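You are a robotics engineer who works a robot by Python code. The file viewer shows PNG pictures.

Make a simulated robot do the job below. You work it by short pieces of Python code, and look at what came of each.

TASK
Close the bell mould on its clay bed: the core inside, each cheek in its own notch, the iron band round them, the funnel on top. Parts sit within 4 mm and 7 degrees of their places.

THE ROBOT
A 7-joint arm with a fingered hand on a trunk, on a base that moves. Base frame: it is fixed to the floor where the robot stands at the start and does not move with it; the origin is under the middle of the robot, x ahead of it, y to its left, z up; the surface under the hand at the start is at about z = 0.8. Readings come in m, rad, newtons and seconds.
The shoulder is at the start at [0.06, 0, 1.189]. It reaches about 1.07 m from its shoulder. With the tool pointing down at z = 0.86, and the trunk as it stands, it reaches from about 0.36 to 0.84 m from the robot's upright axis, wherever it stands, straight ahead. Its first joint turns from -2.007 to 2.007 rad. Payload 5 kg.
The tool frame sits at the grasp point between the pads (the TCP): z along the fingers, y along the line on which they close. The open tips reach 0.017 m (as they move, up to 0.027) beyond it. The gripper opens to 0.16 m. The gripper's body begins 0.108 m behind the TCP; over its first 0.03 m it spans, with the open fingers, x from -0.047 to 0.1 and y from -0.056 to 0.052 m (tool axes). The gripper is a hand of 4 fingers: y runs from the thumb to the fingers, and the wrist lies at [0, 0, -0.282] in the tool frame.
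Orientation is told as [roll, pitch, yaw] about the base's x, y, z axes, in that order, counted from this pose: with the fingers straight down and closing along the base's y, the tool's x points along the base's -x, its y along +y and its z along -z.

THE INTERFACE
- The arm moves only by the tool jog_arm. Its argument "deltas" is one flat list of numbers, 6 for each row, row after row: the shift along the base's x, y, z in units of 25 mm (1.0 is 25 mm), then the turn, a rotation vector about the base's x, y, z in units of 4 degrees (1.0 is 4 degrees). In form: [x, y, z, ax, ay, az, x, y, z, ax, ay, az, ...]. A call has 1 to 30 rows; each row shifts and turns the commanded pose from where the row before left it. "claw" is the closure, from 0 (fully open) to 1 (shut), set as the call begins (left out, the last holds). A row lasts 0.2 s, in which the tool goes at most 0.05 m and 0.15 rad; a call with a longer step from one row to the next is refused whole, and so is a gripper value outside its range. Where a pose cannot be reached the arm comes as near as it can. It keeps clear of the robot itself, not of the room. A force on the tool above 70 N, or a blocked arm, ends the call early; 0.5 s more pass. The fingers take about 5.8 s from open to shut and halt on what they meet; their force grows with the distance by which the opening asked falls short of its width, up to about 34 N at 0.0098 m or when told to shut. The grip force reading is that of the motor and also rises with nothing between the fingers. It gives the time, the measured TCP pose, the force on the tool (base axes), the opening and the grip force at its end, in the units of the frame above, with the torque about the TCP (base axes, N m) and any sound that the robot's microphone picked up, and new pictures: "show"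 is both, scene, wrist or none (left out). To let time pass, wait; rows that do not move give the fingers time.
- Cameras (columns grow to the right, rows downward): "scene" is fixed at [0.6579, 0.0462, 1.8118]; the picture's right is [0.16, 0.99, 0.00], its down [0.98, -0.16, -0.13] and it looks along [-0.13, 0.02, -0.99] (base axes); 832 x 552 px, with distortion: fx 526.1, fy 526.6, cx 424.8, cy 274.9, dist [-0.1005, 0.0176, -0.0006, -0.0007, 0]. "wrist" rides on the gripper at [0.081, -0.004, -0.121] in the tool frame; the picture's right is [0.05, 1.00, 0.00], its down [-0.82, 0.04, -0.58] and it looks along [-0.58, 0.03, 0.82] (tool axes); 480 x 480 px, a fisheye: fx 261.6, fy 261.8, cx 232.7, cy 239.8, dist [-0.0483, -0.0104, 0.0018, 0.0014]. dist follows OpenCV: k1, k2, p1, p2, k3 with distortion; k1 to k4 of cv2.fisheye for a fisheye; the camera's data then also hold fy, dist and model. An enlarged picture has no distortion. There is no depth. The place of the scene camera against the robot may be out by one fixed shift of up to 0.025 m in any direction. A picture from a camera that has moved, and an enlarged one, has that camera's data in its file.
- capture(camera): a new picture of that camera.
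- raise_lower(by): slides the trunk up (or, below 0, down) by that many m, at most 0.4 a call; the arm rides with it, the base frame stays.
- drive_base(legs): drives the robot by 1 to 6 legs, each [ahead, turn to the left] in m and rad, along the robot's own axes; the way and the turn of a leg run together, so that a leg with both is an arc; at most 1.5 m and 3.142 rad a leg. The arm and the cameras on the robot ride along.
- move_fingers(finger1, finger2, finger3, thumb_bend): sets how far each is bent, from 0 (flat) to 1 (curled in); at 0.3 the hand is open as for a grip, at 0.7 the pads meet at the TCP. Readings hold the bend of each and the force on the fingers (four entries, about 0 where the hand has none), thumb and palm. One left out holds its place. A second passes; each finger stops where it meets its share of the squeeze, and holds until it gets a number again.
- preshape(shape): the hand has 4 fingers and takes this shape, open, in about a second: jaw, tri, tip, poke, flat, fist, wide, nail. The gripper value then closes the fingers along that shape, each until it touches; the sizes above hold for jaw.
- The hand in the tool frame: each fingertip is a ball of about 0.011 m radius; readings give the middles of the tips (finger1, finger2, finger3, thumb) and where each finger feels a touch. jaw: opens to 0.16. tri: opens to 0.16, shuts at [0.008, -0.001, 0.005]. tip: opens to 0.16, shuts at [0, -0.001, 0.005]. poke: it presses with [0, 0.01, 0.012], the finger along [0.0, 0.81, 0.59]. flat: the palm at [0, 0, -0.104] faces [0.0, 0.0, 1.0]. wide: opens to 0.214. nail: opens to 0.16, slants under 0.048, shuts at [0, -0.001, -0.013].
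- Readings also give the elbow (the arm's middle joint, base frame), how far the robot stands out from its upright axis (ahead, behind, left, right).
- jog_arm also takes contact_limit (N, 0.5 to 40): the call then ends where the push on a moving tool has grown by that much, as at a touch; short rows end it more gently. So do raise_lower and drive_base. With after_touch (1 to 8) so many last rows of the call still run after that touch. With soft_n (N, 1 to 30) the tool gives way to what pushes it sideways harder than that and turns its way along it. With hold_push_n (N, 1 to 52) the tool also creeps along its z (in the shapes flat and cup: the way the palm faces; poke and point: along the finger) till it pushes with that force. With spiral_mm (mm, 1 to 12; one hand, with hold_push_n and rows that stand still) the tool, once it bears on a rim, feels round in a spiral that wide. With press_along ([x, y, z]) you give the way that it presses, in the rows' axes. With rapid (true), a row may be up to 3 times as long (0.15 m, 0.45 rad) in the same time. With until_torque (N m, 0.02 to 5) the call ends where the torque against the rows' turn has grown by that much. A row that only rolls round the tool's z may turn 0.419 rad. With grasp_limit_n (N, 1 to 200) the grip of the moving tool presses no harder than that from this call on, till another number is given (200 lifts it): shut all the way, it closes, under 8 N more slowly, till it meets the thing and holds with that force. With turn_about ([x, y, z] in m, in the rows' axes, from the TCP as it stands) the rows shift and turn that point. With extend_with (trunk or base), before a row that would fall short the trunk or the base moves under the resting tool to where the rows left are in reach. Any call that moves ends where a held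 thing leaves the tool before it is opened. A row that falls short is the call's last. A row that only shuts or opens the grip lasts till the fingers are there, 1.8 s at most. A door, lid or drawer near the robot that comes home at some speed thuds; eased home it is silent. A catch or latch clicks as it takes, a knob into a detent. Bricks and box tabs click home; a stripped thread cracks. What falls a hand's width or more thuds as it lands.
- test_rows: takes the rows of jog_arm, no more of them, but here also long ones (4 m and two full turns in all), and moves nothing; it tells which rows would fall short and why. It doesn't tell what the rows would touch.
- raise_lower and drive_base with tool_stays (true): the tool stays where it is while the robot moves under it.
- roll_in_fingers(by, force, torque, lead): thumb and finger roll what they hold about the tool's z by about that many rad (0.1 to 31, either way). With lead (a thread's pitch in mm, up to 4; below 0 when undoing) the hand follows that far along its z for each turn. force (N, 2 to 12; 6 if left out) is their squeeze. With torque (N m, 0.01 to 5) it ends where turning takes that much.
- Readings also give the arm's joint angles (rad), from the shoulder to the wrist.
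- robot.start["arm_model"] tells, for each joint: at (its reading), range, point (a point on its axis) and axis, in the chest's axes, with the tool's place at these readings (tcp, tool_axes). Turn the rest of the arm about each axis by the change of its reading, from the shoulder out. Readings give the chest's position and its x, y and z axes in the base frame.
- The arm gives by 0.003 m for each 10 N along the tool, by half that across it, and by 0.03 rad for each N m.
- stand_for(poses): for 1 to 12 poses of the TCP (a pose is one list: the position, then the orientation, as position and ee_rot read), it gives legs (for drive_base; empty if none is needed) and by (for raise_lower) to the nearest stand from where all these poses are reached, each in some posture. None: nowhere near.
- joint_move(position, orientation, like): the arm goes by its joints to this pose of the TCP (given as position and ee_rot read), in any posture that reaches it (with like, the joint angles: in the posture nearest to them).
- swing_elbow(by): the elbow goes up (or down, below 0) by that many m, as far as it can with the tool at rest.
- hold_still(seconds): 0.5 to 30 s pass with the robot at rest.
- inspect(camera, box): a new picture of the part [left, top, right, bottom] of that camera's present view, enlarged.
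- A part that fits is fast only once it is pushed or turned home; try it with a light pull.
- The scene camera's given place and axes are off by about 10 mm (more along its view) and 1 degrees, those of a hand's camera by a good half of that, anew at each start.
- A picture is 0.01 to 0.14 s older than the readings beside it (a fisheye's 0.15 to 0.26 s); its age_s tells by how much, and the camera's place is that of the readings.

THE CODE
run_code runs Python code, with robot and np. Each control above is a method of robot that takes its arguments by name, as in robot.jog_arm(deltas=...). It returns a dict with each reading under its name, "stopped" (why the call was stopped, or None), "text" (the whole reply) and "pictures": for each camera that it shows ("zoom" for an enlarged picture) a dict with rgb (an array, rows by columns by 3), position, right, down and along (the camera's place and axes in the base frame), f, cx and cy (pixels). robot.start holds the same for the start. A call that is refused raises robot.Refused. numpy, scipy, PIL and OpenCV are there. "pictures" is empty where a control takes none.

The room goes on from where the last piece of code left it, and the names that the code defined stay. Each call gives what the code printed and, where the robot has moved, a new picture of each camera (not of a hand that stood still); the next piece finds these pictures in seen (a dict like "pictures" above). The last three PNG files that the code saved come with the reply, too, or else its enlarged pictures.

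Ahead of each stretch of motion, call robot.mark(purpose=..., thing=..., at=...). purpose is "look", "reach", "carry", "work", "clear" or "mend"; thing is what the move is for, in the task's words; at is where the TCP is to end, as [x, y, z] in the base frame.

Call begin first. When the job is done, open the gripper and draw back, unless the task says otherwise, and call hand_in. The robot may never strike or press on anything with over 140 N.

Request:
begin()

```text
The code runs in /workdir/runs/start0.
time_s: 0.0
position: [0.5892, -0.0386, 1.0767]
ee_rot: [0.0, 0.001, 0.001]
force: [0.0, -0.1, 0.6]
moment: [0.02, -0.03, -0.01]
opening: 0.16
gripper_force: 0.0
shape: jaw
bend: [0.3, 0.3, 0.3, 0.3]
finger forces: [0.0, 0.1, 0.1, 0.1, 0.1, 0.0]
fingertips: [[0.0305, 0.0901, 0.0066], [0.0001, 0.0909, 0.0072], [-0.0302, 0.0897, 0.0071], [-0.0005, -0.0915, 0.0045]]
joint angles: [0.143, 0.372, 0.086, 1.766, -0.36, 1.178, -1.937]
elbow: [0.2355, -0.0245, 1.5364]
trunk travel left (down, up): [-0.798, 0.192]
robot x, y, heading: [0.0008, -0.0037, 0.001]
stands out: [0.648, 0.302, 0.345, 0.345]
chest position: [0.0004, 0.0006, 1.1881]
chest axes: [[1.0, 0.0, -0.0001], [0.0, 1.0, 0.0], [0.0001, 0.0, 1.0]]
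at 0 s; pictures: scene, wrist
```

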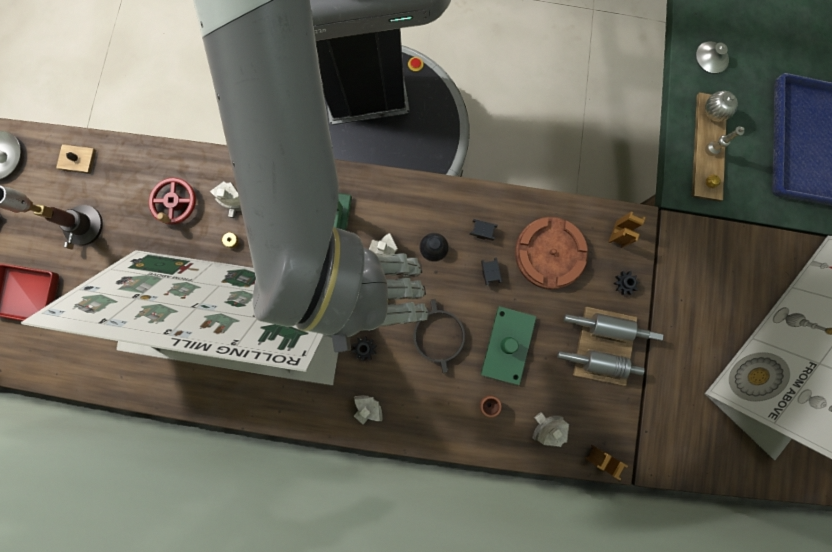

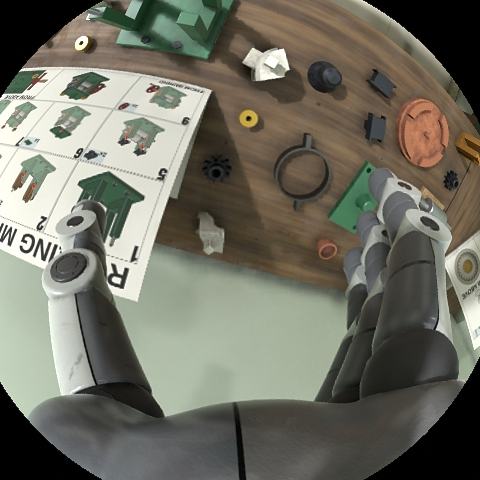

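```python
from PIL import Image
import cv2
print(robot.start.keys())
print(robot.start['arm_model'])
for k,p in robot.start['pictures'].items():
    print(k,{a:b for a,b in p.items() if a!='rgb'})
Z={}
def zoom(name,cam,box):
    r=robot.inspect(camera=cam,box=box)
    p=r['pictures']['zoom']
    Z[name]=p
    Image.fromarray(p['rgb']).save(name+'.png')
    print(name,p['rgb'].shape,{a:b for a,b in p.items() if a!='rgb'})
    return p
zoom('all','scene',[330,190,660,480])
zoom('bed','scene',[505,205,600,300])
zoom('ch1','scene',[360,215,460,285])
```

```text
dict_keys(['stopped', 'text', 'time_s', 'position', 'ee_rot', 'force', 'moment', 'opening', 'gripper_force', 'shape', 'bend', 'finger forces', 'fingertips', 'joint angles', 'elbow', 'trunk travel left (down, up)', 'robot x, y, heading', 'stands out', 'chest position', 'chest axes', 'pictures', 'arm_model'])
{'at': [0.14242, 0.37228, 0.08517, 1.76645, -0.35936, 1.17862, -1.93697], 'range': [[-1.95477, 1.95477], [-0.31416, 2.70526], [-2.56563, 2.56563], [0.03491, 2.56563], [-2.86234, 2.86234], [-2.86234, 2.86234], [-3.00197, 3.00197]], 'point': [[0.0599, -0.0001, -0.0999], [0.0599, -0.0001, 0.0001], [0.1017, -0.0061, 0.1082], [0.236, -0.0219, 0.3461], [0.3632, -0.0289, 0.312], [0.5885, -0.0387, 0.1686], [0.5886, -0.0387, 0.0986]], 'axis': [[0.0001, 0.0, -1.0], [0.142, 0.9899, 0.0001], [0.3599, -0.0517, 0.9315], [0.0631, 0.9975, 0.031], [0.8431, -0.0366, -0.5365], [0.3101, 0.8085, -0.5001], [0.0002, 0.0, -1.0]], 'slides': [False, False, False, False, False, False, False], 'tcp': [0.5886, -0.0387, -0.1132], 'tool_axes': [[-1.0, 0.0, -0.0002], [0.0, 1.0, 0.0], [0.0002, 0.0, -1.0]]}
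scene {'position': array([0.6579, 0.0462, 1.8118]), 'right': array([0.1628, 0.9867, 0.    ]), 'down': array([ 0.9778, -0.1613, -0.134 ]), 'along': array([-0.1323,  0.0218, -0.991 ]), 'f': 526.1, 'cx': 424.8, 'cy': 274.9, 'fy': 526.6, 'dist': array([-0.1005,  0.0176, -0.0006, -0.0007,  0.    ]), 'model': 'radial', 'age_s': 0.122}
wrist {'position': array([ 0.5078, -0.0417,  1.1972]), 'right': array([-5.290e-02,  9.986e-01, -4.000e-04]), 'down': array([0.8155, 0.0434, 0.5772]), 'along': array([ 0.5763,  0.0302, -0.8166]), 'f': 261.6, 'cx': 232.7, 'cy': 239.8, 'fy': 261.8, 'dist': array([-0.0483, -0.0104,  0.0018,  0.0014]), 'model': 'fisheye', 'age_s': 0.212}
all (550, 832, 3) {'position': array([0.6579, 0.0462, 1.8118]), 'right': array([0.1628, 0.9867, 0.    ]), 'down': array([ 0.9778, -0.1613, -0.134 ]), 'along': array([-0.1323,  0.0218, -0.991 ]), 'f': 966.6, 'cx': 280.1, 'cy': 159.3, 'age_s': 0.122}
bed (550, 832, 3) {'position': array([0.6579, 0.0462, 1.8118]), 'right': array([0.1628, 0.9867, 0.    ]), 'down': array([ 0.9778, -0.1613, -0.134 ]), 'along': array([-0.1323,  0.0218, -0.991 ]), 'f': 3011.7, 'cx': -322.6, 'cy': 404.5, 'age_s': 0.122}
ch1 (550, 832, 3) {'position': array([0.6579, 0.0462, 1.8118]), 'right': array([0.1628, 0.9867, 0.    ]), 'down': array([ 0.9778, -0.1613, -0.134 ]), 'along': array([-0.1323,  0.0218, -0.991 ]), 'f': 4133.3, 'cx': 532.2, 'cy': 470.9, 'age_s': 0.122}
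at 0 s; pictures: all.png, bed.png, ch1.png
```

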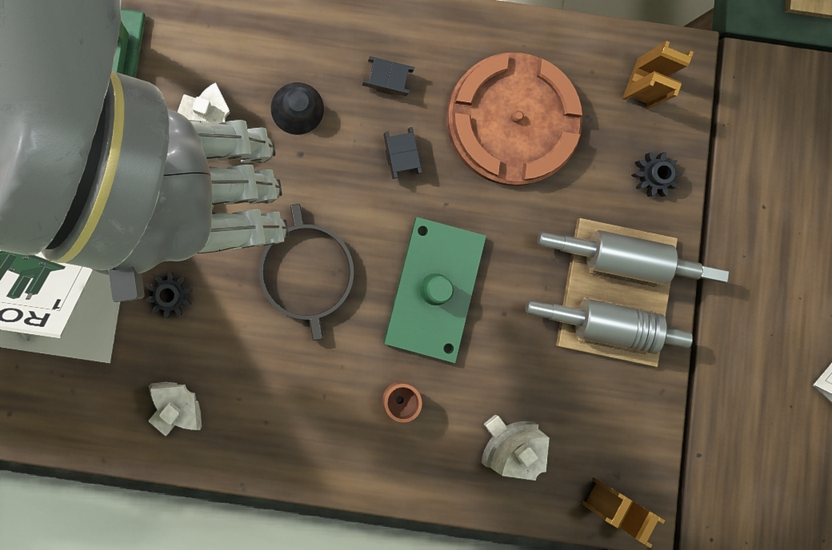

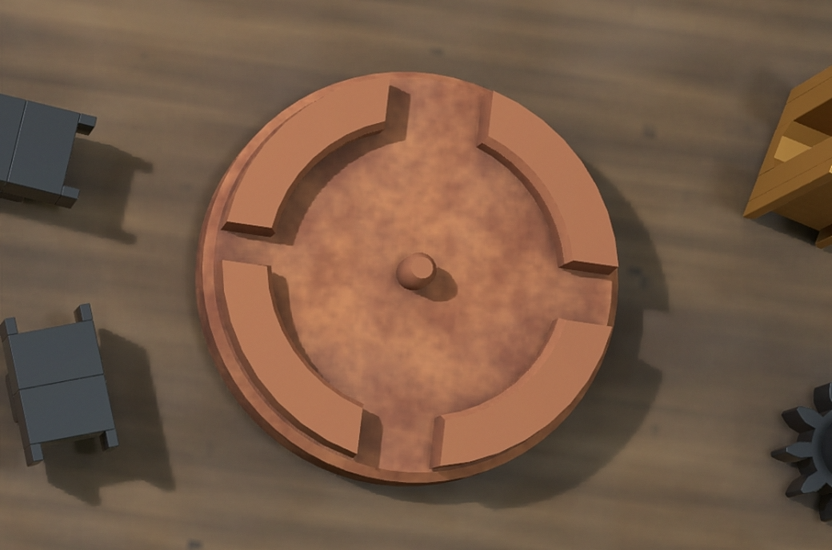

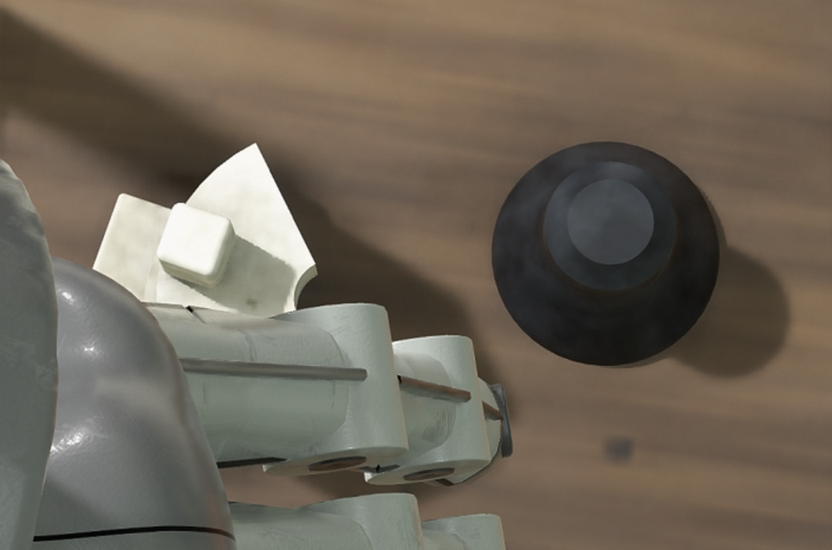

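```python
zoom('ch2','scene',[335,380,405,440])
zoom('ch3','scene',[515,400,585,460])
zoom('ch4','scene',[190,165,260,230])
```

```text
ch2 (550, 832, 3) {'position': array([0.6579, 0.0462, 1.8118]), 'right': array([0.1628, 0.9867, 0.    ]), 'down': array([ 0.9778, -0.1613, -0.134 ]), 'along': array([-0.1323,  0.0218, -0.991 ]), 'f': 4696.1, 'cx': 910.3, 'cy': -941.4, 'age_s': 0.122}
ch3 (550, 832, 3) {'position': array([0.6579, 0.0462, 1.8118]), 'right': array([0.1628, 0.9867, 0.    ]), 'down': array([ 0.9778, -0.1613, -0.134 ]), 'along': array([-0.1323,  0.0218, -0.991 ]), 'f': 4582.1, 'cx': -695.1, 'cy': -1098.6, 'age_s': 0.122}
ch4 (550, 832, 3) {'position': array([0.6579, 0.0462, 1.8118]), 'right': array([0.1628, 0.9867, 0.    ]), 'down': array([ 0.9778, -0.1613, -0.134 ]), 'along': array([-0.1323,  0.0218, -0.991 ]), 'f': 4316.9, 'cx': 2084.5, 'cy': 921.4, 'age_s': 0.122}
at 0 s; pictures: ch2.png, ch3.png, ch4.png
```

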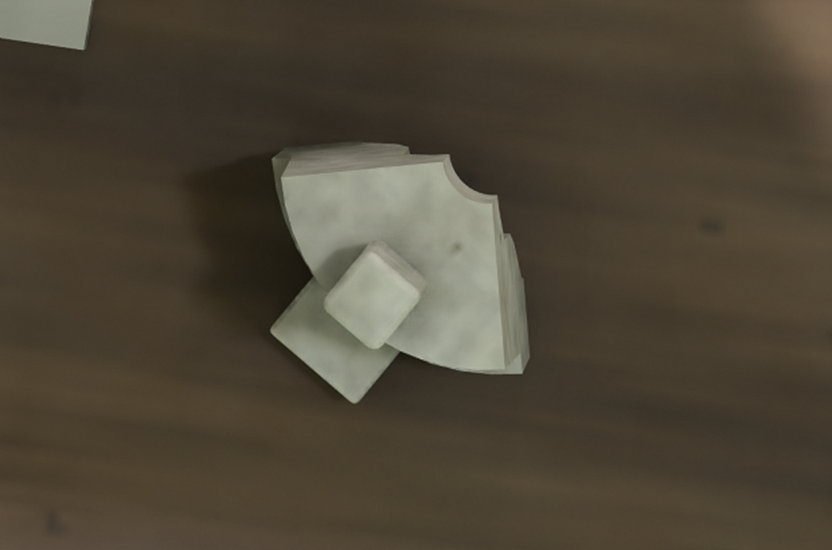

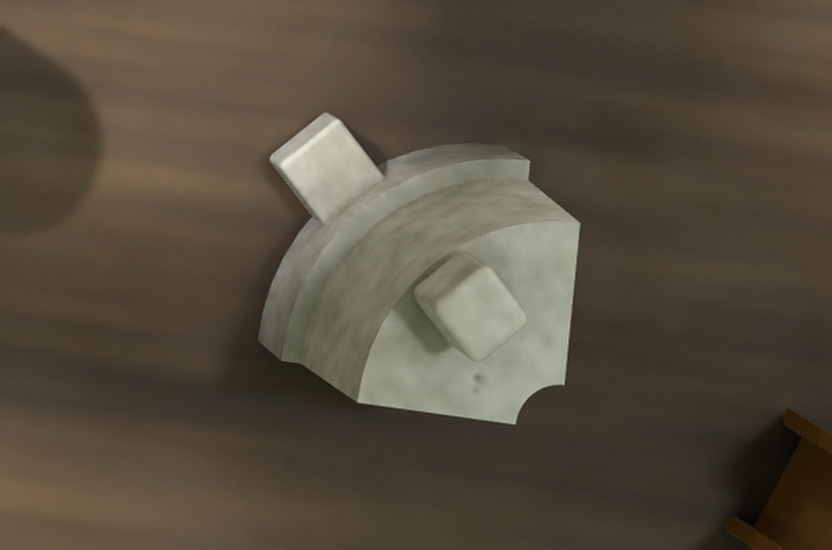

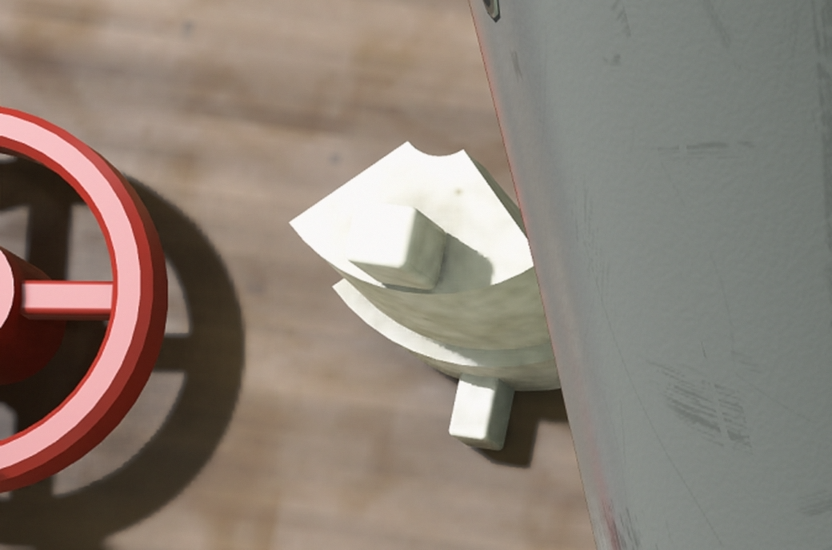

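```python
zoom('band','scene',[400,295,485,380])
zoom('funnel','scene',[465,385,520,430])
zoom('left','scene',[0,100,360,400])
```

```text
band (550, 832, 3) {'position': array([0.6579, 0.0462, 1.8118]), 'right': array([0.1628, 0.9867, 0.    ]), 'down': array([ 0.9778, -0.1613, -0.134 ]), 'along': array([-0.1323,  0.0218, -0.991 ]), 'f': 3387.0, 'cx': 301.1, 'cy': -129.7, 'age_s': 0.122}
funnel (550, 832, 3) {'position': array([0.6579, 0.0462, 1.8118]), 'right': array([0.1628, 0.9867, 0.    ]), 'down': array([ 0.9778, -0.1613, -0.134 ]), 'along': array([-0.1323,  0.0218, -0.991 ]), 'f': 6240.2, 'cx': -395.8, 'cy': -1311.9, 'age_s': 0.122}
left (550, 832, 3) {'position': array([0.6579, 0.0462, 1.8118]), 'right': array([0.1628, 0.9867, 0.    ]), 'down': array([ 0.9778, -0.1613, -0.134 ]), 'along': array([-0.1323,  0.0218, -0.991 ]), 'f': 896.7, 'cx': 800.1, 'cy': 320.9, 'age_s': 0.122}
at 0 s; pictures: band.png, funnel.png, left.png
```

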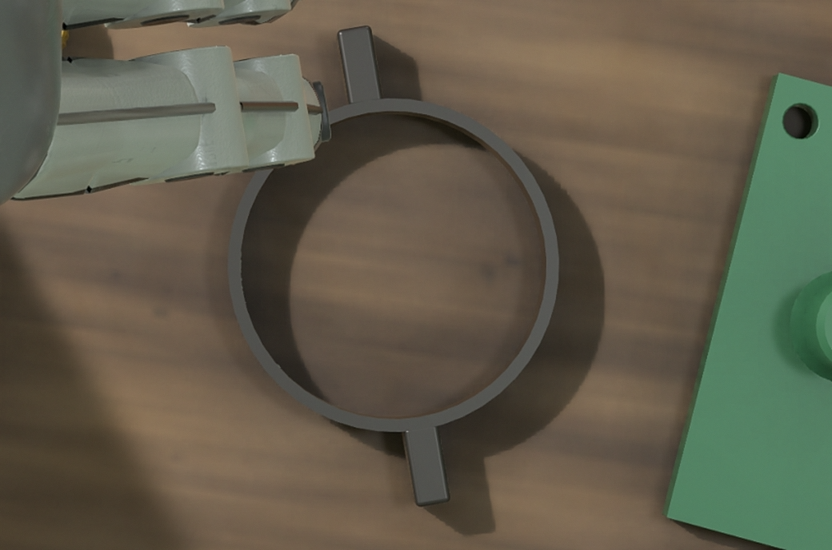

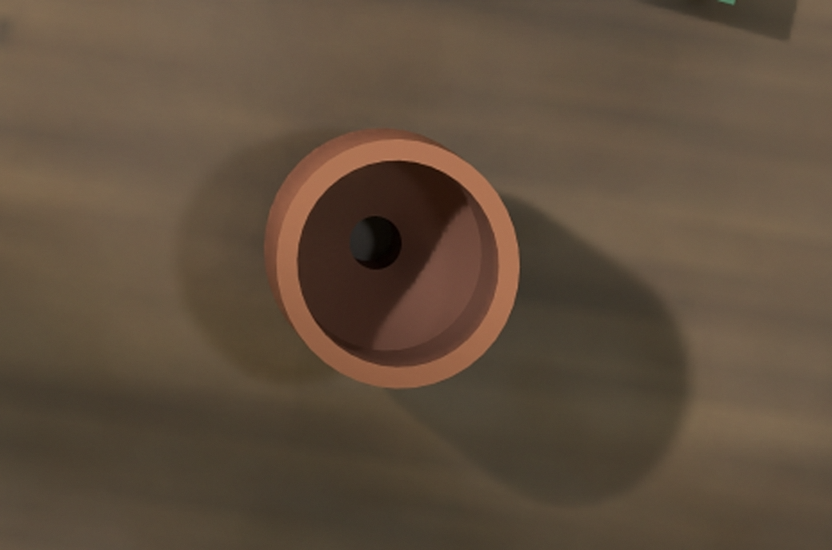

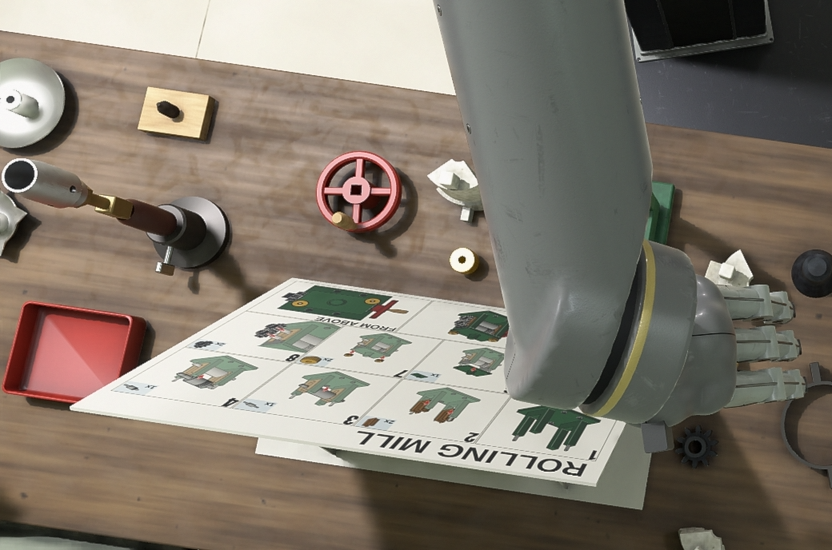

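```python
zoom('w_core','wrist',[235,35,350,105])
zoom('w_ch2','wrist',[180,200,240,265])
zoom('w_band','wrist',[260,125,360,270])
```

```text
w_core (480, 480, 3) {'position': array([ 0.5078, -0.0417,  1.1972]), 'right': array([-5.290e-02,  9.986e-01, -4.000e-04]), 'down': array([0.8155, 0.0434, 0.5772]), 'along': array([ 0.5763,  0.0302, -0.8166]), 'f': 701.9, 'cx': -7.2, 'cy': 866.6, 'age_s': 0.212}
w_ch2 (480, 480, 3) {'position': array([ 0.5078, -0.0417,  1.1972]), 'right': array([-5.290e-02,  9.986e-01, -4.000e-04]), 'down': array([0.8155, 0.0434, 0.5772]), 'along': array([ 0.5763,  0.0302, -0.8166]), 'f': 1790.6, 'cx': 399.3, 'cy': 291.6, 'age_s': 0.212}
w_band (480, 480, 3) {'position': array([ 0.5078, -0.0417,  1.1972]), 'right': array([-5.290e-02,  9.986e-01, -4.000e-04]), 'down': array([0.8155, 0.0434, 0.5772]), 'along': array([ 0.5763,  0.0302, -0.8166]), 'f': 727.6, 'cx': -13.0, 'cy': 386.5, 'age_s': 0.212}
at 0 s; pictures: w_core.png, w_ch2.png, w_band.png
```

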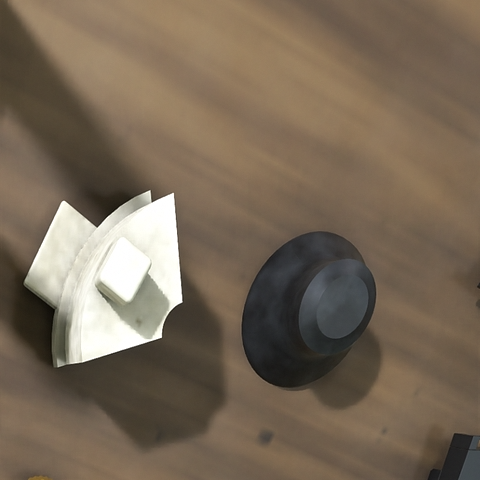

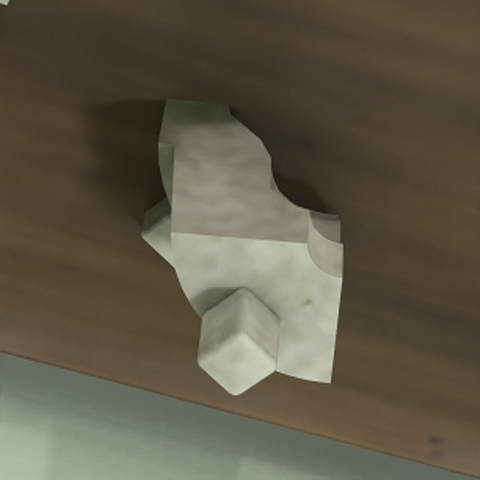

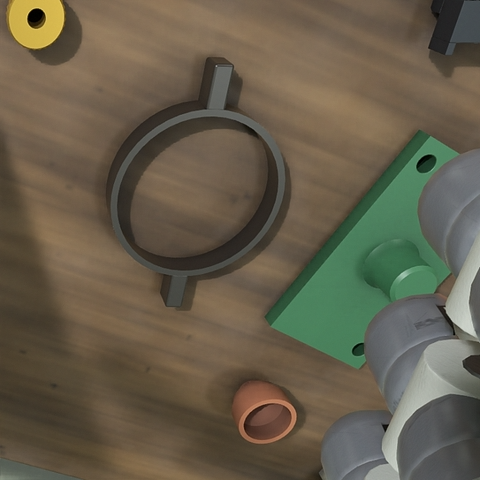

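```python
from scipy.spatial.transform import Rotation as Rot
from scipy.optimize import least_squares
np.set_printoptions(precision=4,suppress=True,linewidth=160)
def camR(p):
    R=np.stack([p['right'],p['down'],p['along']],1)
    u,s,vt=np.linalg.svd(R); return u@vt
def norm_pt(p,uv):
    uv=np.asarray(uv,float).reshape(-1,1,2)
    K=np.array([[p['f'],0,p['cx']],[0,p.get('fy',p['f']),p['cy']],[0,0,1]])
    m=p.get('model')
    if m=='fisheye': n=cv2.fisheye.undistortPoints(uv,K,np.array(p['dist']))
    elif m=='radial': n=cv2.undistortPoints(uv,K,np.array(p['dist']))
    else: n=(uv-[p['cx'],p['cy']])/p['f']
    n=n.reshape(-1,2)
    d=np.c_[n,np.ones(len(n))]
    return d/np.linalg.norm(d,axis=1,keepdims=True)
def ray(p,uv):
    return np.array(p['position']),(camR(p)@norm_pt(p,uv).T).T
def onz(p,uv,z):
    o,d=ray(p,uv)
    r=o+d*((z-o[2])/d[:,2])[:,None]
    return r[0] if len(r)==1 else r
def tri(*obs):
    A=np.zeros((3,3));b=np.zeros(3);L=[]
    for p,uv in obs:
        o,d=ray(p,uv);d=d[0]
        M=np.eye(3)-np.outer(d,d);A+=M;b+=M@o;L.append((M,o))
    X=np.linalg.solve(A,b)
    return X,[round(float(np.linalg.norm(M@(X-o))),4) for M,o in L]
def proj(p,X):
    X=np.asarray(X,float).reshape(-1,3)
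    c=(X-p['position'])@camR(p)
    K=np.array([[p['f'],0,p['cx']],[0,p.get('fy',p['f']),p['cy']],[0,0,1]])
    m=p.get('model')
    if m=='fisheye': return cv2.fisheye.projectPoints(c.reshape(-1,1,3),np.zeros(3),np.zeros(3),K,np.array(p['dist']))[0].reshape(-1,2)
    if m=='radial': return cv2.projectPoints(c.reshape(-1,1,3),np.zeros(3),np.zeros(3),K,np.array(p['dist']))[0].reshape(-1,2)
    return c[:,:2]/c[:,2:]*p['f']+[p['cx'],p['cy']]
Z['s0']=robot.start['pictures']['scene'];Z['w0']=robot.start['pictures']['wrist']
print('core top',tri((Z['ch1'],(610,222)),(Z['w_core'],(342,307))))
print('spot',tri((Z['ch1'],(619,449)),(Z['w_core'],(265,437))))
print('ch1 knob',tri((Z['ch1'],(194,239)),(Z['w_core'],(123,269))))
print('ch1 corner',tri((Z['ch1'],(256,143)),(Z['w_core'],(174,193))))
print('ch2 knob',tri((Z['ch2'],(373,298)),(Z['w_ch2'],(238,363))))
print('ch2 spot',tri((Z['ch2'],(711,226)),(Z['w_ch2'],(435,441))))
print('ch2 corner',tri((Z['ch2'],(282,177)),(Z['w_ch2'],(171,233))))
print('ch2 corner bottom',tri((Z['ch2'],(290,148)),(Z['w_ch2'],(167,100))))
print('funnel',tri((Z['funnel'],(398,263)),(Z['w_band'],(268,421))))
print('band ear',tri((Z['band'],(355,28)),(Z['w_band'],(224,65))))
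print('band ear',tri((Z['band'],(433,504)),(Z['w_band'],(173,307))))
zoom('w_bed','wrist',[390,90,460,175])
zoom('w_mill','wrist',[50,0,250,130])
Image.fromarray(Z['w0']['rgb']).resize((1200,1200),Image.LANCZOS).save('w0.png')
```

```text
core top (array([0.4771, 0.0941, 0.8486]), [0.0036, 0.0036])
spot (array([0.5245, 0.0887, 0.8109]), [0.0024, 0.0024])
ch1 knob (array([ 0.4771, -0.001 ,  0.9107]), [0.0032, 0.0032])
ch1 corner (array([0.4539, 0.0154, 0.8869]), [0.0043, 0.0043])
ch2 knob (array([ 0.7548, -0.0701,  0.879 ]), [0.0051, 0.0051])
ch2 spot (array([ 0.7512, -0.0142,  0.9044]), [0.0072, 0.0072])
ch2 corner (array([ 0.7307, -0.0863,  0.8637]), [0.0052, 0.0052])
ch2 corner bottom (array([ 0.7296, -0.0928,  0.8055]), [0.0047, 0.0047])
funnel (array([0.786 , 0.1505, 0.8299]), [0.0027, 0.0027])
band ear (array([0.5756, 0.0751, 0.8275]), [0.0011, 0.0011])
band ear (array([0.7126, 0.0773, 0.8188]), [0.002, 0.002])
w_bed (480, 480, 3) {'position': array([ 0.5078, -0.0417,  1.1972]), 'right': array([-0.0529,  0.9986, -0.0004]), 'down': array([0.8155, 0.0434, 0.5772]), 'along': array([ 0.5763,  0.0302, -0.8166]), 'f': 483.7, 'cx': -351.6, 'cy': 585.8, 'age_s': 0.212}
w_mill (480, 480, 3) {'position': array([ 0.5078, -0.0417,  1.1972]), 'right': array([-0.0529,  0.9986, -0.0004]), 'down': array([0.8155, 0.0434, 0.5772]), 'along': array([ 0.5763,  0.0302, -0.8166]), 'f': 213.4, 'cx': 457.5, 'cy': 457.5, 'age_s': 0.212}
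at 0 s; pictures: w_bed.png, w_mill.png, w0.png
```

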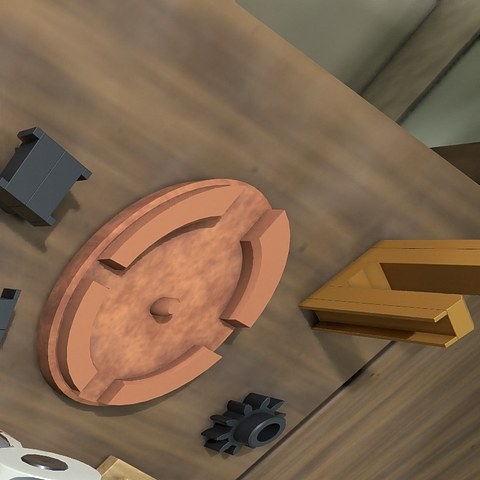

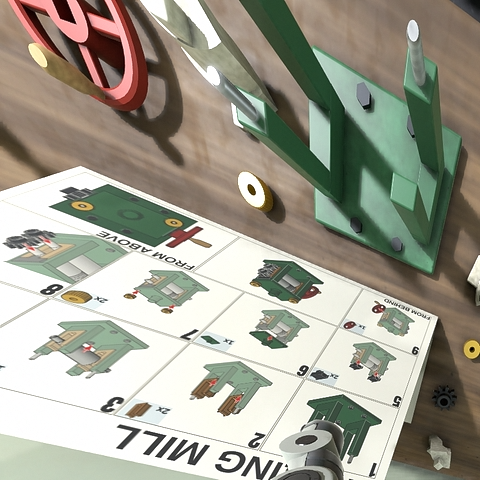

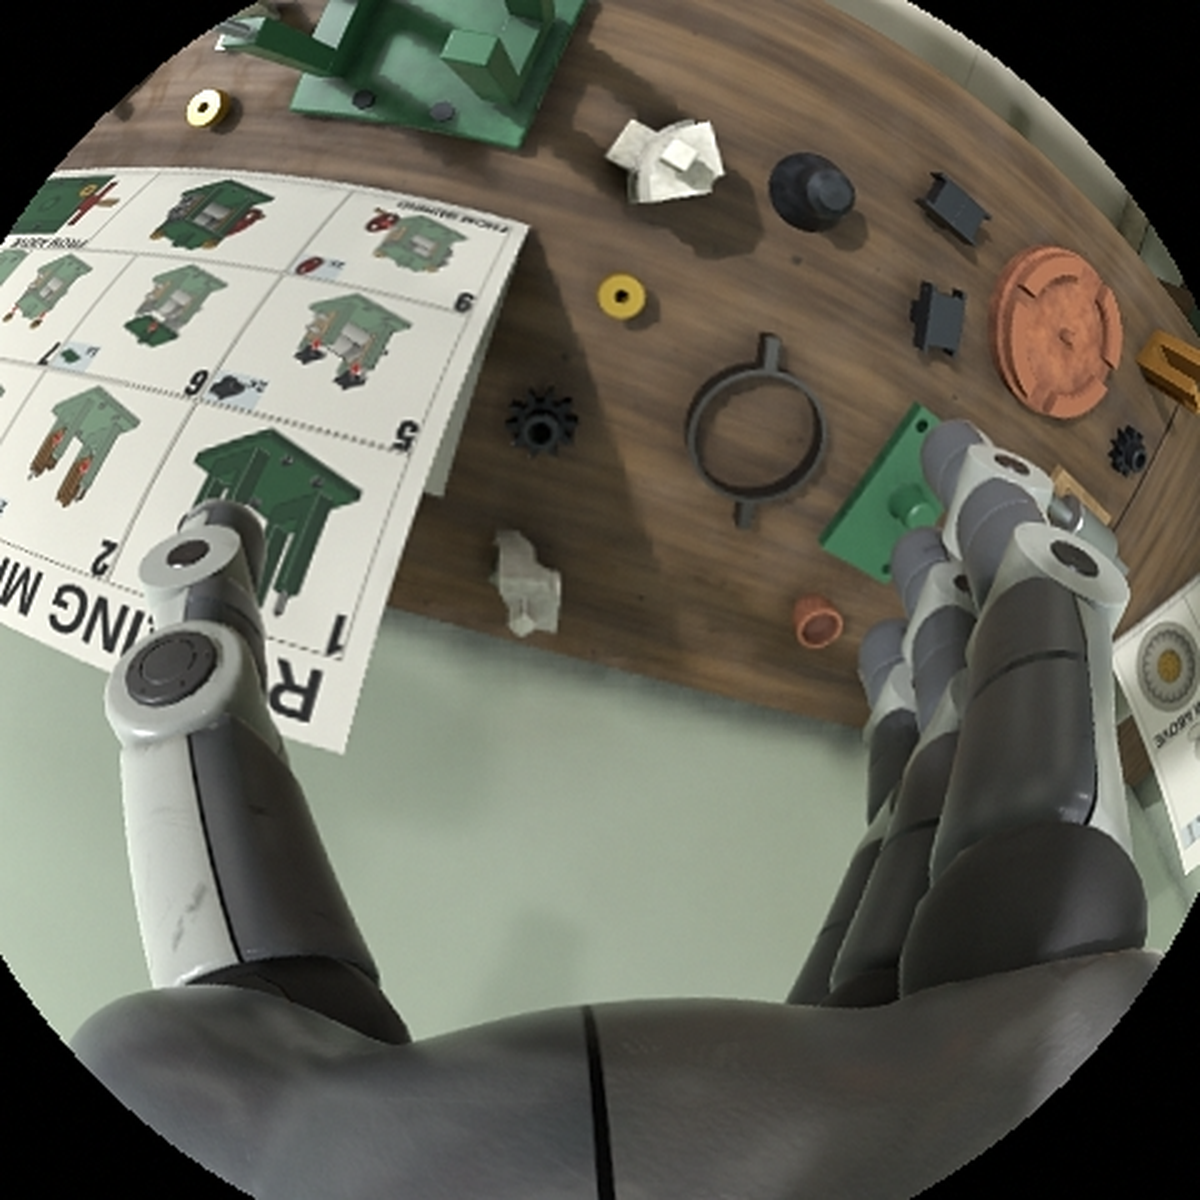

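```python
def dist(p,a,b,z): return np.linalg.norm(onz(p,a,z)-onz(p,b,z))
b=Z['bed']
print('pin',tri((b,(421,268)),(Z['w_bed'],(171,306))))
print('bed centre',onz(b,(416,272),0.812),'dia',dist(b,(204,272),(619,272),.812))
for n,(a,c) in dict(top=((390,84),(493,91)),top_in=((386,123),(489,138)),left=((229,222),(224,260)),left_in=((273,228),(268,266)),right=((617,267),(610,326)),right_in=((570,260),(566,320)),bot=((358,452),(440,465)),bot_in=((362,408),(444,417))).items():
    m=(onz(b,a,.825)+onz(b,c,.825))/2; v=m-onz(b,(421,268),0.825)
    print(n,dist(b,a,c,.825),m,np.degrees(np.arctan2(v[1],v[0])),np.linalg.norm(v))
print('keys')
print('ch1',dist(Z['ch1'],(121,194),(93,268),.81),dist(Z['w_core'],(64,201),(23,285),.81))
print('ch2',dist(Z['ch2'],(270,331),(355,404),.81))
print('ch3',dist(Z['ch3'],(273,166),(338,117),.81))
print('ch4',dist(Z['ch4'],(448,434),(487,442),.81))
print('knobs')
for n,uv in dict(ch1=(194,239),ch2=(373,298),ch3=(479,312),ch4=(382,235)).items(): print(n,onz(Z[n],uv,0.895))
print('knob w',dist(Z['ch2'],(347,272),(399,323),.895),dist(Z['ch2'],(398,268),(348,327),.895))
print('core',onz(Z['ch1'],(606,254),.8),dist(Z['ch1'],(492,254),(719,254),.8),dist(Z['ch1'],(543,225),(677,225),.84),dist(Z['ch1'],(567,222),(654,222),.85))
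print('band',onz(Z['band'],(393,265),.82),dist(Z['band'],(228,265),(559,265),.82),dist(Z['band'],(241,265),(546,265),.82),dist(Z['band'],(355,27),(433,505),.82))
print('funnel',onz(Z['funnel'],(398,263),.84),dist(Z['funnel'],(276,263),(520,263),.84),dist(Z['funnel'],(298,263),(498,263),.84),dist(Z['funnel'],(349,243),(402,243),.82))
print('cheek top r',dist(Z['ch3'],(358,402),(580,223),.875)/2**.5,dist(Z['ch3'],(516,424),(565,385),.875)/2**.5,dist(Z['ch3'],(281,361),(529,160),.83)/2**.5)
print('sign top',tri((Z['s0'],(307,371)),(Z['w0'],(345/2.5,753/2.5))))
print('sign bottom',onz(Z['w0'],(528/2.5,224/2.5),.8),onz(Z['s0'],(135,251),.8))
zoom('w_fun','wrist',[310,232,345,265])
zoom('w_core2','wrist',[300,52,350,100])
zoom('right','scene',[590,195,670,305])
```

```text
pin (array([0.5216, 0.3225, 0.8116]), [0.0023, 0.0023])
bed centre [0.5205 0.3211 0.812 ] dia 0.13985428925813873
top 0.03454943494610319 [0.4621 0.3382 0.825 ] 162.38672686255956 0.06211242367112961
top_in 0.03468785038749891 [0.4763 0.334  0.825 ] 162.03649406266746 0.04726653323100348
left 0.013018372043262647 [0.5017 0.2573 0.825 ] -107.43299492874544 0.06512574706703181
left_in 0.013015227892706753 [0.5061 0.2714 0.825 ] -107.47572700214059 0.05038315870529228
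right 0.020126306444100746 [0.5411 0.3807 0.825 ] 72.05280514041559 0.06436189154792339
right_in 0.02033839707201097 [0.5365 0.3662 0.825 ] 71.96455758148664 0.04917216374848012
bot 0.027252055593438896 [0.5827 0.2998 0.825 ] -17.724993167013935 0.06448146590915906
bot_in 0.027171810740199944 [0.5679 0.3041 0.825 ] -18.225693041187256 0.04907719702657887
keys
ch1 0.019708523731596317 0.030693641446730414
ch2 0.023167210537059234
ch3 0.01739995617108158
ch4 0.009571883811541724
knobs
ch1 [ 0.4711 -0.0003  0.895 ]
ch2 [ 0.7536 -0.0732  0.895 ]
ch3 [0.8448 0.246  0.895 ]
ch4 [ 0.3252 -0.2768  0.895 ]
knob w 0.013786497288483999 0.014382763489160873
core [0.4721 0.0954 0.8   ] 0.05647467383758769 0.032050157619476986 0.02059659760418266
band [0.6442 0.0755 0.82  ] 0.09629003669210807 0.08872646885526124 0.13991334284980864
funnel [0.7861 0.1473 0.84  ] 0.0370788141799914 0.030392470639336682 0.008223206909414615
cheek top r 0.040106684581530994 0.008786090931561814 0.04710313176814451
sign top (array([ 0.6674, -0.1174,  1.0641]), [0.0061, 0.0061])
sign bottom [ 0.5213 -0.0726  0.8   ] [ 0.3803 -0.4991  0.8   ]
w_fun (480, 480, 3) {'position': array([ 0.5078, -0.0417,  1.1972]), 'right': array([-0.0529,  0.9986, -0.0004]), 'down': array([0.8155, 0.0434, 0.5772]), 'along': array([ 0.5763,  0.0302, -0.8166]), 'f': 1790.6, 'cx': -450.1, 'cy': 175.3, 'age_s': 0.212}
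w_core2 (480, 480, 3) {'position': array([ 0.5078, -0.0417,  1.1972]), 'right': array([-0.0529,  0.9986, -0.0004]), 'down': array([0.8155, 0.0434, 0.5772]), 'along': array([ 0.5763,  0.0302, -0.8166]), 'f': 1164.8, 'cx': -310.9, 'cy': 1204.1, 'age_s': 0.212}
right (550, 832, 3) {'position': array([0.6579, 0.0462, 1.8118]), 'right': array([0.1628, 0.9867, 0.    ]), 'down': array([ 0.9778, -0.1613, -0.134 ]), 'along': array([-0.1323,  0.0218, -0.991 ]), 'f': 2570.1, 'cx': -606.4, 'cy': 399.5, 'age_s': 0.122}
at 0 s; pictures: w_fun.png, w_core2.png, right.png
```

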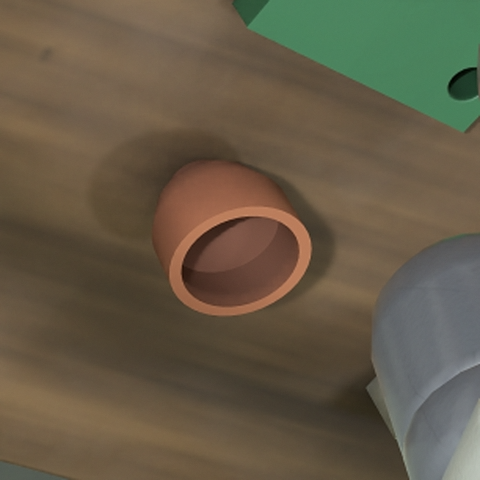

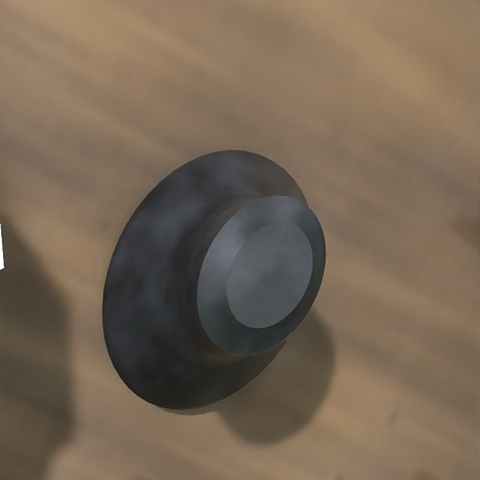

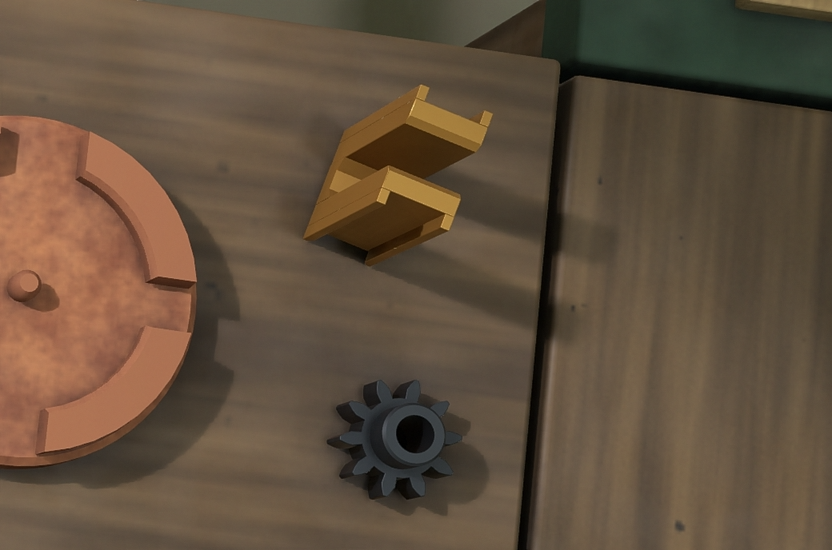

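```python
import time, pickle
def tiles(cam,x0,y0,x1,y1,w,h):
    out=[]
    for y in np.arange(y0,y1-1,h):
        for x in np.arange(x0,x1-1,w):
            if cam=='wrist' and np.hypot(x+w/2-233,y+h/2-240)>235: continue
            try:
                r=robot.inspect(camera=cam,box=[int(x),int(y),int(min(x+w,x1)),int(min(y+h,y1))])
                out.append(r['pictures']['zoom'])
            except robot.Refused as e: print('ref',x,y,e)
    return out
t=time.time()
ST={}
ST['w0']=dict(r={k:v for k,v in robot.start.items() if k!='pictures'},full=Z['w0'],tiles=tiles('wrist',150,0,470,320,80,80))
print(time.time()-t,len(ST['w0']['tiles']))
SC0=tiles('scene',320,160,680,480,120,80)
print(time.time()-t,len(SC0))
zoom('farleft','scene',[0,130,120,260])
```

```text
6.384377717971802 15
13.35825777053833 12
farleft (550, 832, 3) {'position': array([0.6579, 0.0462, 1.8118]), 'right': array([0.1628, 0.9867, 0.    ]), 'down': array([ 0.9778, -0.1613, -0.134 ]), 'along': array([-0.1323,  0.0218, -0.991 ]), 'f': 2065.3, 'cx': 1842.9, 'cy': 610.2, 'age_s': 0.122}
at 0 s; pictures: farleft.png
```

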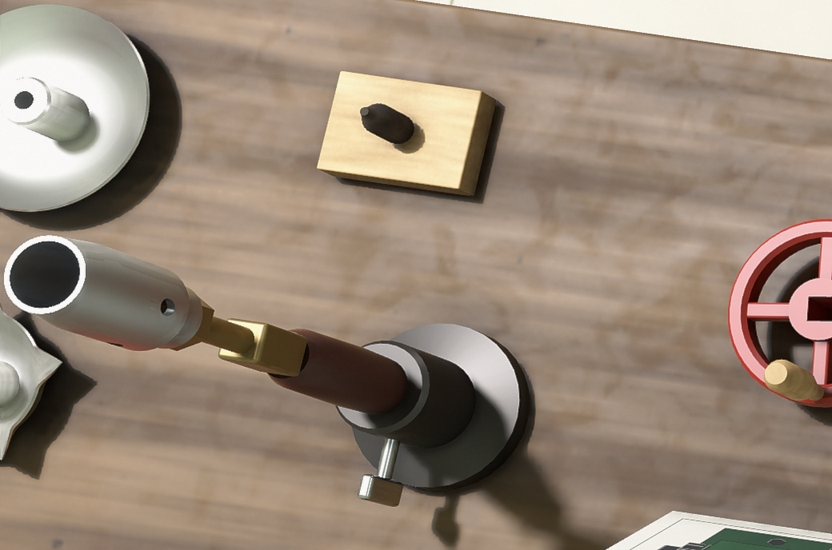

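```python
R0=np.diag([-1.,1,-1])
last=robot.start
def Rof(r): return Rot.from_euler('xyz',r['ee_rot']).as_matrix()@R0
cmd=dict(p=np.array(last['position'],float),yaw=0.0)
def blend(P,rad):
    P=[np.array(p,float) for p in P]; out=[P[0]]
    for i in range(1,len(P)-1):
        a,b,c=P[i-1],P[i],P[i+1]
        la,lc=np.linalg.norm(a-b),np.linalg.norm(c-b)
        r=rad[i-1] if hasattr(rad,'__len__') else rad
        ra=min(r,la*(0.95 if i==1 else .5)); rc=min(r,lc*(0.95 if i==len(P)-2 else .5))
        A=b+(a-b)/la*ra;C=b+(c-b)/lc*rc
        for t in np.linspace(0,1,25): out.append((1-t)**2*A+2*t*(1-t)*b+t*t*C)
    out.append(P[-1]); return np.array(out)
def ease(t,a=0.25):
    t=np.clip(t,0,1); v=1/(1-a)
    return np.where(t<a,v*t*t/(2*a),np.where(t>1-a,1-v*(1-t)**2/(2*a),v*(t-a/2)))
def plan(pts,yaw=None,n=None,rad=0.05,step=0.03,tw=(0,1),p0=None,y0=None):
    p0=cmd['p'] if p0 is None else np.array(p0,float); y0=cmd['yaw'] if y0 is None else y0
    yaw=y0 if yaw is None else yaw
    C=blend([p0]+list(pts),rad); s=np.r_[0,np.cumsum(np.linalg.norm(np.diff(C,axis=0),axis=1))]
    if n is None: n=int(min(30,max(3,np.ceil(s[-1]/step/0.75),np.ceil(abs(yaw-y0)/8.0/0.8/(tw[1]-tw[0])))))
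    t=np.linspace(0,1,n+1); u=ease(t)*s[-1]
    P=np.stack([np.interp(u,s,C[:,k]) for k in range(3)],1)
    Y=y0+(yaw-y0)*ease((t-tw[0])/(tw[1]-tw[0]),0.2)
    rows=np.zeros((n,6)); rows[:,:3]=np.diff(P,axis=0)/0.025; rows[:,5]=np.diff(Y)/4
    return rows,P,Y
def show(r):
    print({k:r.get(k) for k in ['stopped','time_s','position','ee_rot','force','moment','opening','gripper_force','finger forces','fingertips','joint angles','elbow','chest position']})
def go(pts,yaw=None,n=None,rad=0.05,step=0.03,tw=(0,1),still=0,**kw):
    global last
    rows,P,Y=plan(pts,yaw,n,rad,step,tw)
    if still: rows=np.r_[rows,np.zeros((still,6))]
    last=robot.jog_arm(deltas=[float(x) for x in rows.ravel()],**kw)
    if last['stopped']: cmd['p']=np.array(last['position'],float)
    else: cmd['p']=P[-1].copy()
    cmd['yaw']=float(Y[-1])
    print(last['text']); return last
def test(pts,yaw=None,**kw):
    rows,P,Y=plan(pts,yaw,**kw)
    print(len(rows),'rows, max step',np.linalg.norm(rows[:,:3],axis=1).max()*.025,np.abs(rows[:,5]).max()*4)
    print(robot.test_rows(deltas=[float(x) for x in rows.ravel()])['text'])
def station(name,box=(0,0,480,400),sz=80):
    full=robot.capture(camera='wrist')['pictures']['wrist']
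    ST[name]=dict(r={k:v for k,v in last.items() if k!='pictures'},full=full,tiles=tiles('wrist',*box,sz,sz),cmd=dict(p=cmd['p'].copy(),yaw=cmd['yaw']))
    Z[name]=full
    R=Rof(last); print('cam in tool',R.T@(full['position']-last['position']),R.T@full['along'],R.T@full['right'])
test([(0.49,0.08,1.05),(0.474,0.095,0.93)],-90,rad=0.1)
for nm,ps in dict(ch3=[[0.845,0.246,0.885,0,0,np.radians(30)],[0.845,0.246,0.98,0,0,np.radians(30)]],ch4=[[0.325,-0.277,0.885,0,0,np.radians(-111)],[0.325,-0.277,1.1,0,0,np.radians(-111)]],fun=[[0.786,0.147,0.83,0,0,0]]).items():
    print(nm,robot.stand_for(poses=[[float(v) for v in p] for p in ps])['text'])
```

```text
15 rows, max step 0.0226864657232858 7.500000000000014
every row is in reach
fingertips at the last pose, as now bent (base frame): [[0.563, 0.125, 0.922], [0.563, 0.095, 0.922], [0.563, 0.065, 0.922], [0.381, 0.095, 0.925]]
ch3 legs: [[0.225, 0.0]]
by: 0.0
ch4 legs: []
by: 0.0
fun legs: [[0.15, 0.0]]
by: 0.0
at 0 s; pictures: scene, wrist
```

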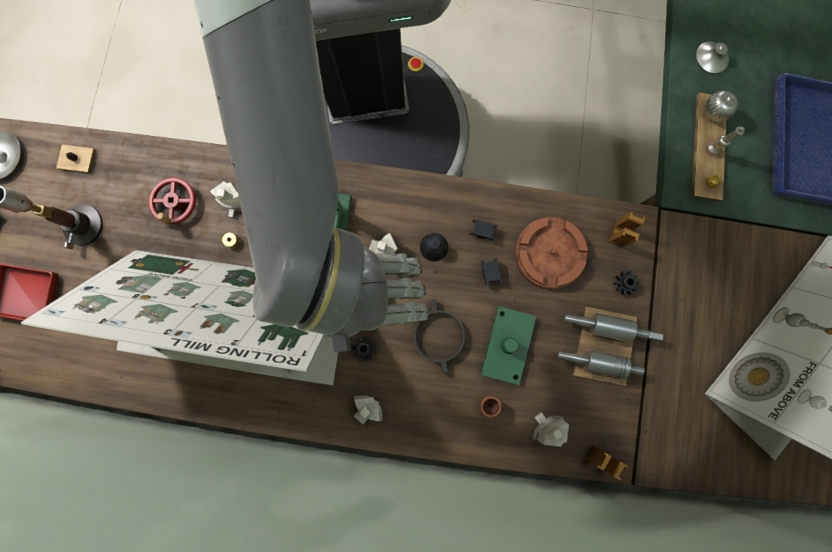

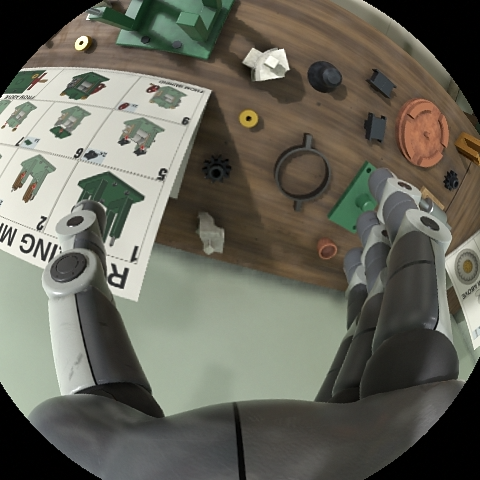

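```python
def testw(W):
    p=cmd['p'].copy();y=cmd['yaw'];rows=[]
    for w in W:
        rows+=list((np.array(w[:3])-p)/0.025)+[0,0,(w[3]-y)/4];p=np.array(w[:3]);y=w[3]
    print(W[-1],robot.test_rows(deltas=[float(x) for x in rows])['text'].split('fingertips')[0])
for yw in (30,-60,-150):
    testw([(0.52,0.32,1.0,yw/2),(0.845,0.246,0.95,yw),(0.845,0.246,0.885,yw)])
for yw in (0,-90):
    testw([(0.52,0.32,1.0,yw/2),(0.786,0.147,0.95,yw),(0.786,0.147,0.835,yw)])
testw([(0.52,0.32,1.0,-50),(0.754,-0.073,0.97,-49),(0.754,-0.073,0.885,-49)])
for yw in (-21,-111,-201):
    testw([(0.52,0.32,1.0,-100),(0.45,0,1.12,(yw-100)/2),(0.325,-0.277,1.12,yw),(0.325,-0.277,0.885,yw)])
for yw in (72,-18,-108,-198,-288):
    testw([(0.52,0.32,1.0,yw/2),(0.52,0.32,1.0,yw),(0.52,0.32,0.895,yw)])
```

```text
(0.845, 0.246, 0.885, 30) would fall short: row 2, 3 (row 2: the arm is stretched; short by 0.047 m and 0.035 rad; no clear posture reaches the last pose from here; it does with the base 0.1 m ahead and 0.0 to the left; it does with the tool turned by [0.262, -0.454, 0.0] rad about the base axes; with extend_with the robot looks for a place from which the rows are in reach)

(0.845, 0.246, 0.885, -60) would fall short: row 2, 3 (row 2: the arm is stretched; short by 0.047 m and 0.07 rad; no clear posture reaches the last pose from here; it does with the base 0.1 m ahead and 0.0 to the left; it does with the tool turned by [0.262, -0.454, 0.0] rad about the base axes; with extend_with the robot looks for a place from which the rows are in reach)

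(0.845, 0.246, 0.885, -150) would fall short: row 2, 3 (row 2: the arm is stretched; short by 0.047 m and 0.175 rad; no clear posture reaches the last pose from here; it does with the base 0.1 m ahead and 0.0 to the left; it does with the tool turned by [0.262, -0.454, 0.0] rad about the base axes; with extend_with the robot looks for a place from which the rows are in reach)

(0.786, 0.147, 0.835, 0) every row is in reach

(0.786, 0.147, 0.835, -90) every row is in reach

(0.754, -0.073, 0.885, -49) every row is in reach

(0.325, -0.277, 0.885, -21) every row is in reach

(0.325, -0.277, 0.885, -111) every row is in reach

(0.325, -0.277, 0.885, -201) every row is in reach

(0.52, 0.32, 0.895, 72) every row is in reach

(0.52, 0.32, 0.895, -18) every row is in reach

(0.52, 0.32, 0.895, -108) every row is in reach

(0.52, 0.32, 0.895, -198) every row is in reach

(0.52, 0.32, 0.895, -288) every row is in reach
at 0 s; pictures: scene, wrist
```

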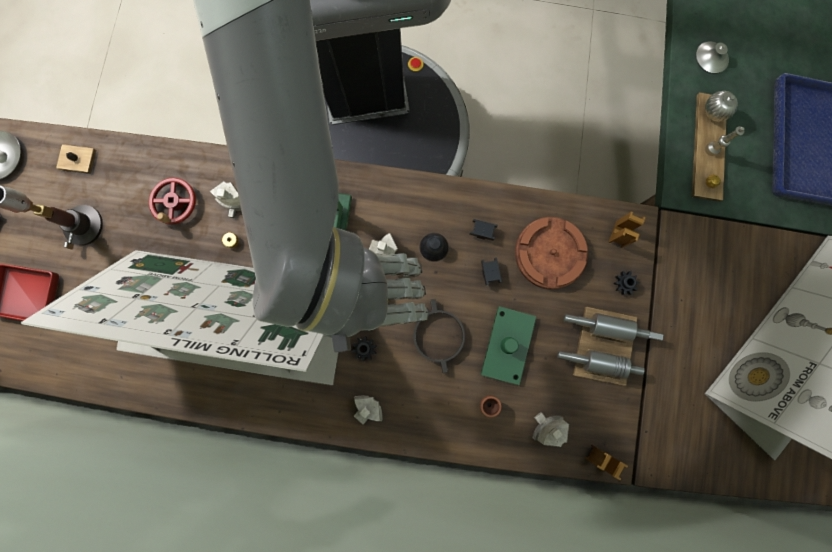

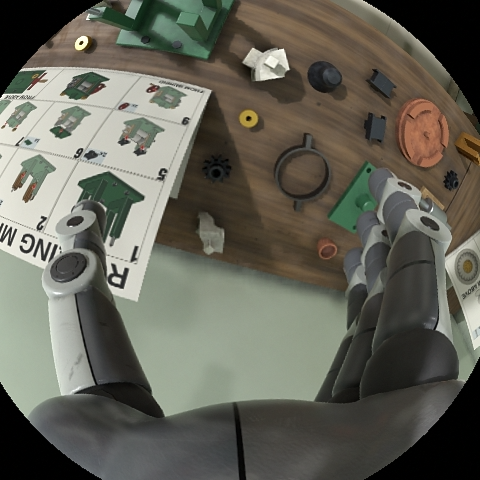

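```python
robot.mark(purpose='reach',thing='core',at=[0.474,0.095,0.838])
last=robot.preshape(shape='tip'); print(last['text'])
go([(0.49,0.08,1.05),(0.474,0.095,0.92)],-90,rad=0.1,n=16,claw=0.55)
station('w1',box=(0,0,480,400))
```

```text
time_s: 0.9
position: [0.5892, -0.0386, 1.0767]
ee_rot: [0.0, 0.001, 0.001]
force: [-0.6, 0.0, -0.4]
moment: [0.0, 0.01, 0.0]
opening: 0.16
gripper_force: 0.0
shape: tip
bend: [0.03, 0.3, 0.03, 0.25]
finger forces: [0.1, 0.0, 0.0, 0.1, 0.1, 0.0]
fingertips: [[0.0303, 0.1214, -0.0125], [0.0001, 0.0909, 0.0072], [-0.0301, 0.122, -0.0114], [0.0, -0.0931, 0.0041]]
joint angles: [0.143, 0.372, 0.086, 1.766, -0.36, 1.178, -1.937]
elbow: [0.2355, -0.0245, 1.5364]
trunk travel left (down, up): [-0.798, 0.192]
robot x, y, heading: [0.0008, -0.0037, 0.001]
stands out: [0.648, 0.302, 0.345, 0.345]
chest position: [0.0004, 0.0005, 1.1881]
chest axes: [[1.0, 0.0, -0.0001], [0.0, 1.0, 0.0], [0.0001, 0.0, 1.0]]
time_s: 4.6
position: [0.4727, 0.0944, 0.9194]
ee_rot: [-0.003, 0.001, -1.57]
force: [0.8, -1.1, 0.6]
moment: [0.04, 0.0, -0.02]
opening: 0.0716
gripper_force: 0.1
shape: tip
bend: [0.02, 0.52, 0.02, 0.52]
finger forces: [0.0, 0.1, 0.1, 0.0, 0.1, 0.0]
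fingertips: [[0.0299, 0.1235, -0.015], [0.0001, 0.0465, 0.0067], [-0.0302, 0.1241, -0.0145], [-0.0002, -0.0492, 0.0047]]
joint angles: [-0.3, 0.433, -0.084, 2.199, -0.077, 0.595, 0.003]
elbow: [0.2534, 0.0529, 1.5239]
joints allow a turn about the tool's z of: [4.712, -3.84]
trunk travel left (down, up): [-0.798, 0.192]
robot x, y, heading: [0.0008, -0.0037, 0.001]
stands out: [0.613, 0.302, 0.345, 0.345]
chest position: [0.0006, 0.0003, 1.1881]
chest axes: [[1.0, 0.0, -0.0003], [0.0, 1.0, 0.0002], [0.0003, -0.0002, 1.0]]
cam in tool [ 0.0819 -0.0032 -0.12  ] [-0.5764  0.0333  0.8164] [ 0.0529  0.9985 -0.0033]
at 5 s; pictures: scene, wrist, 092_zoom.png, 093_zoom.png, 094_zoom.png
```

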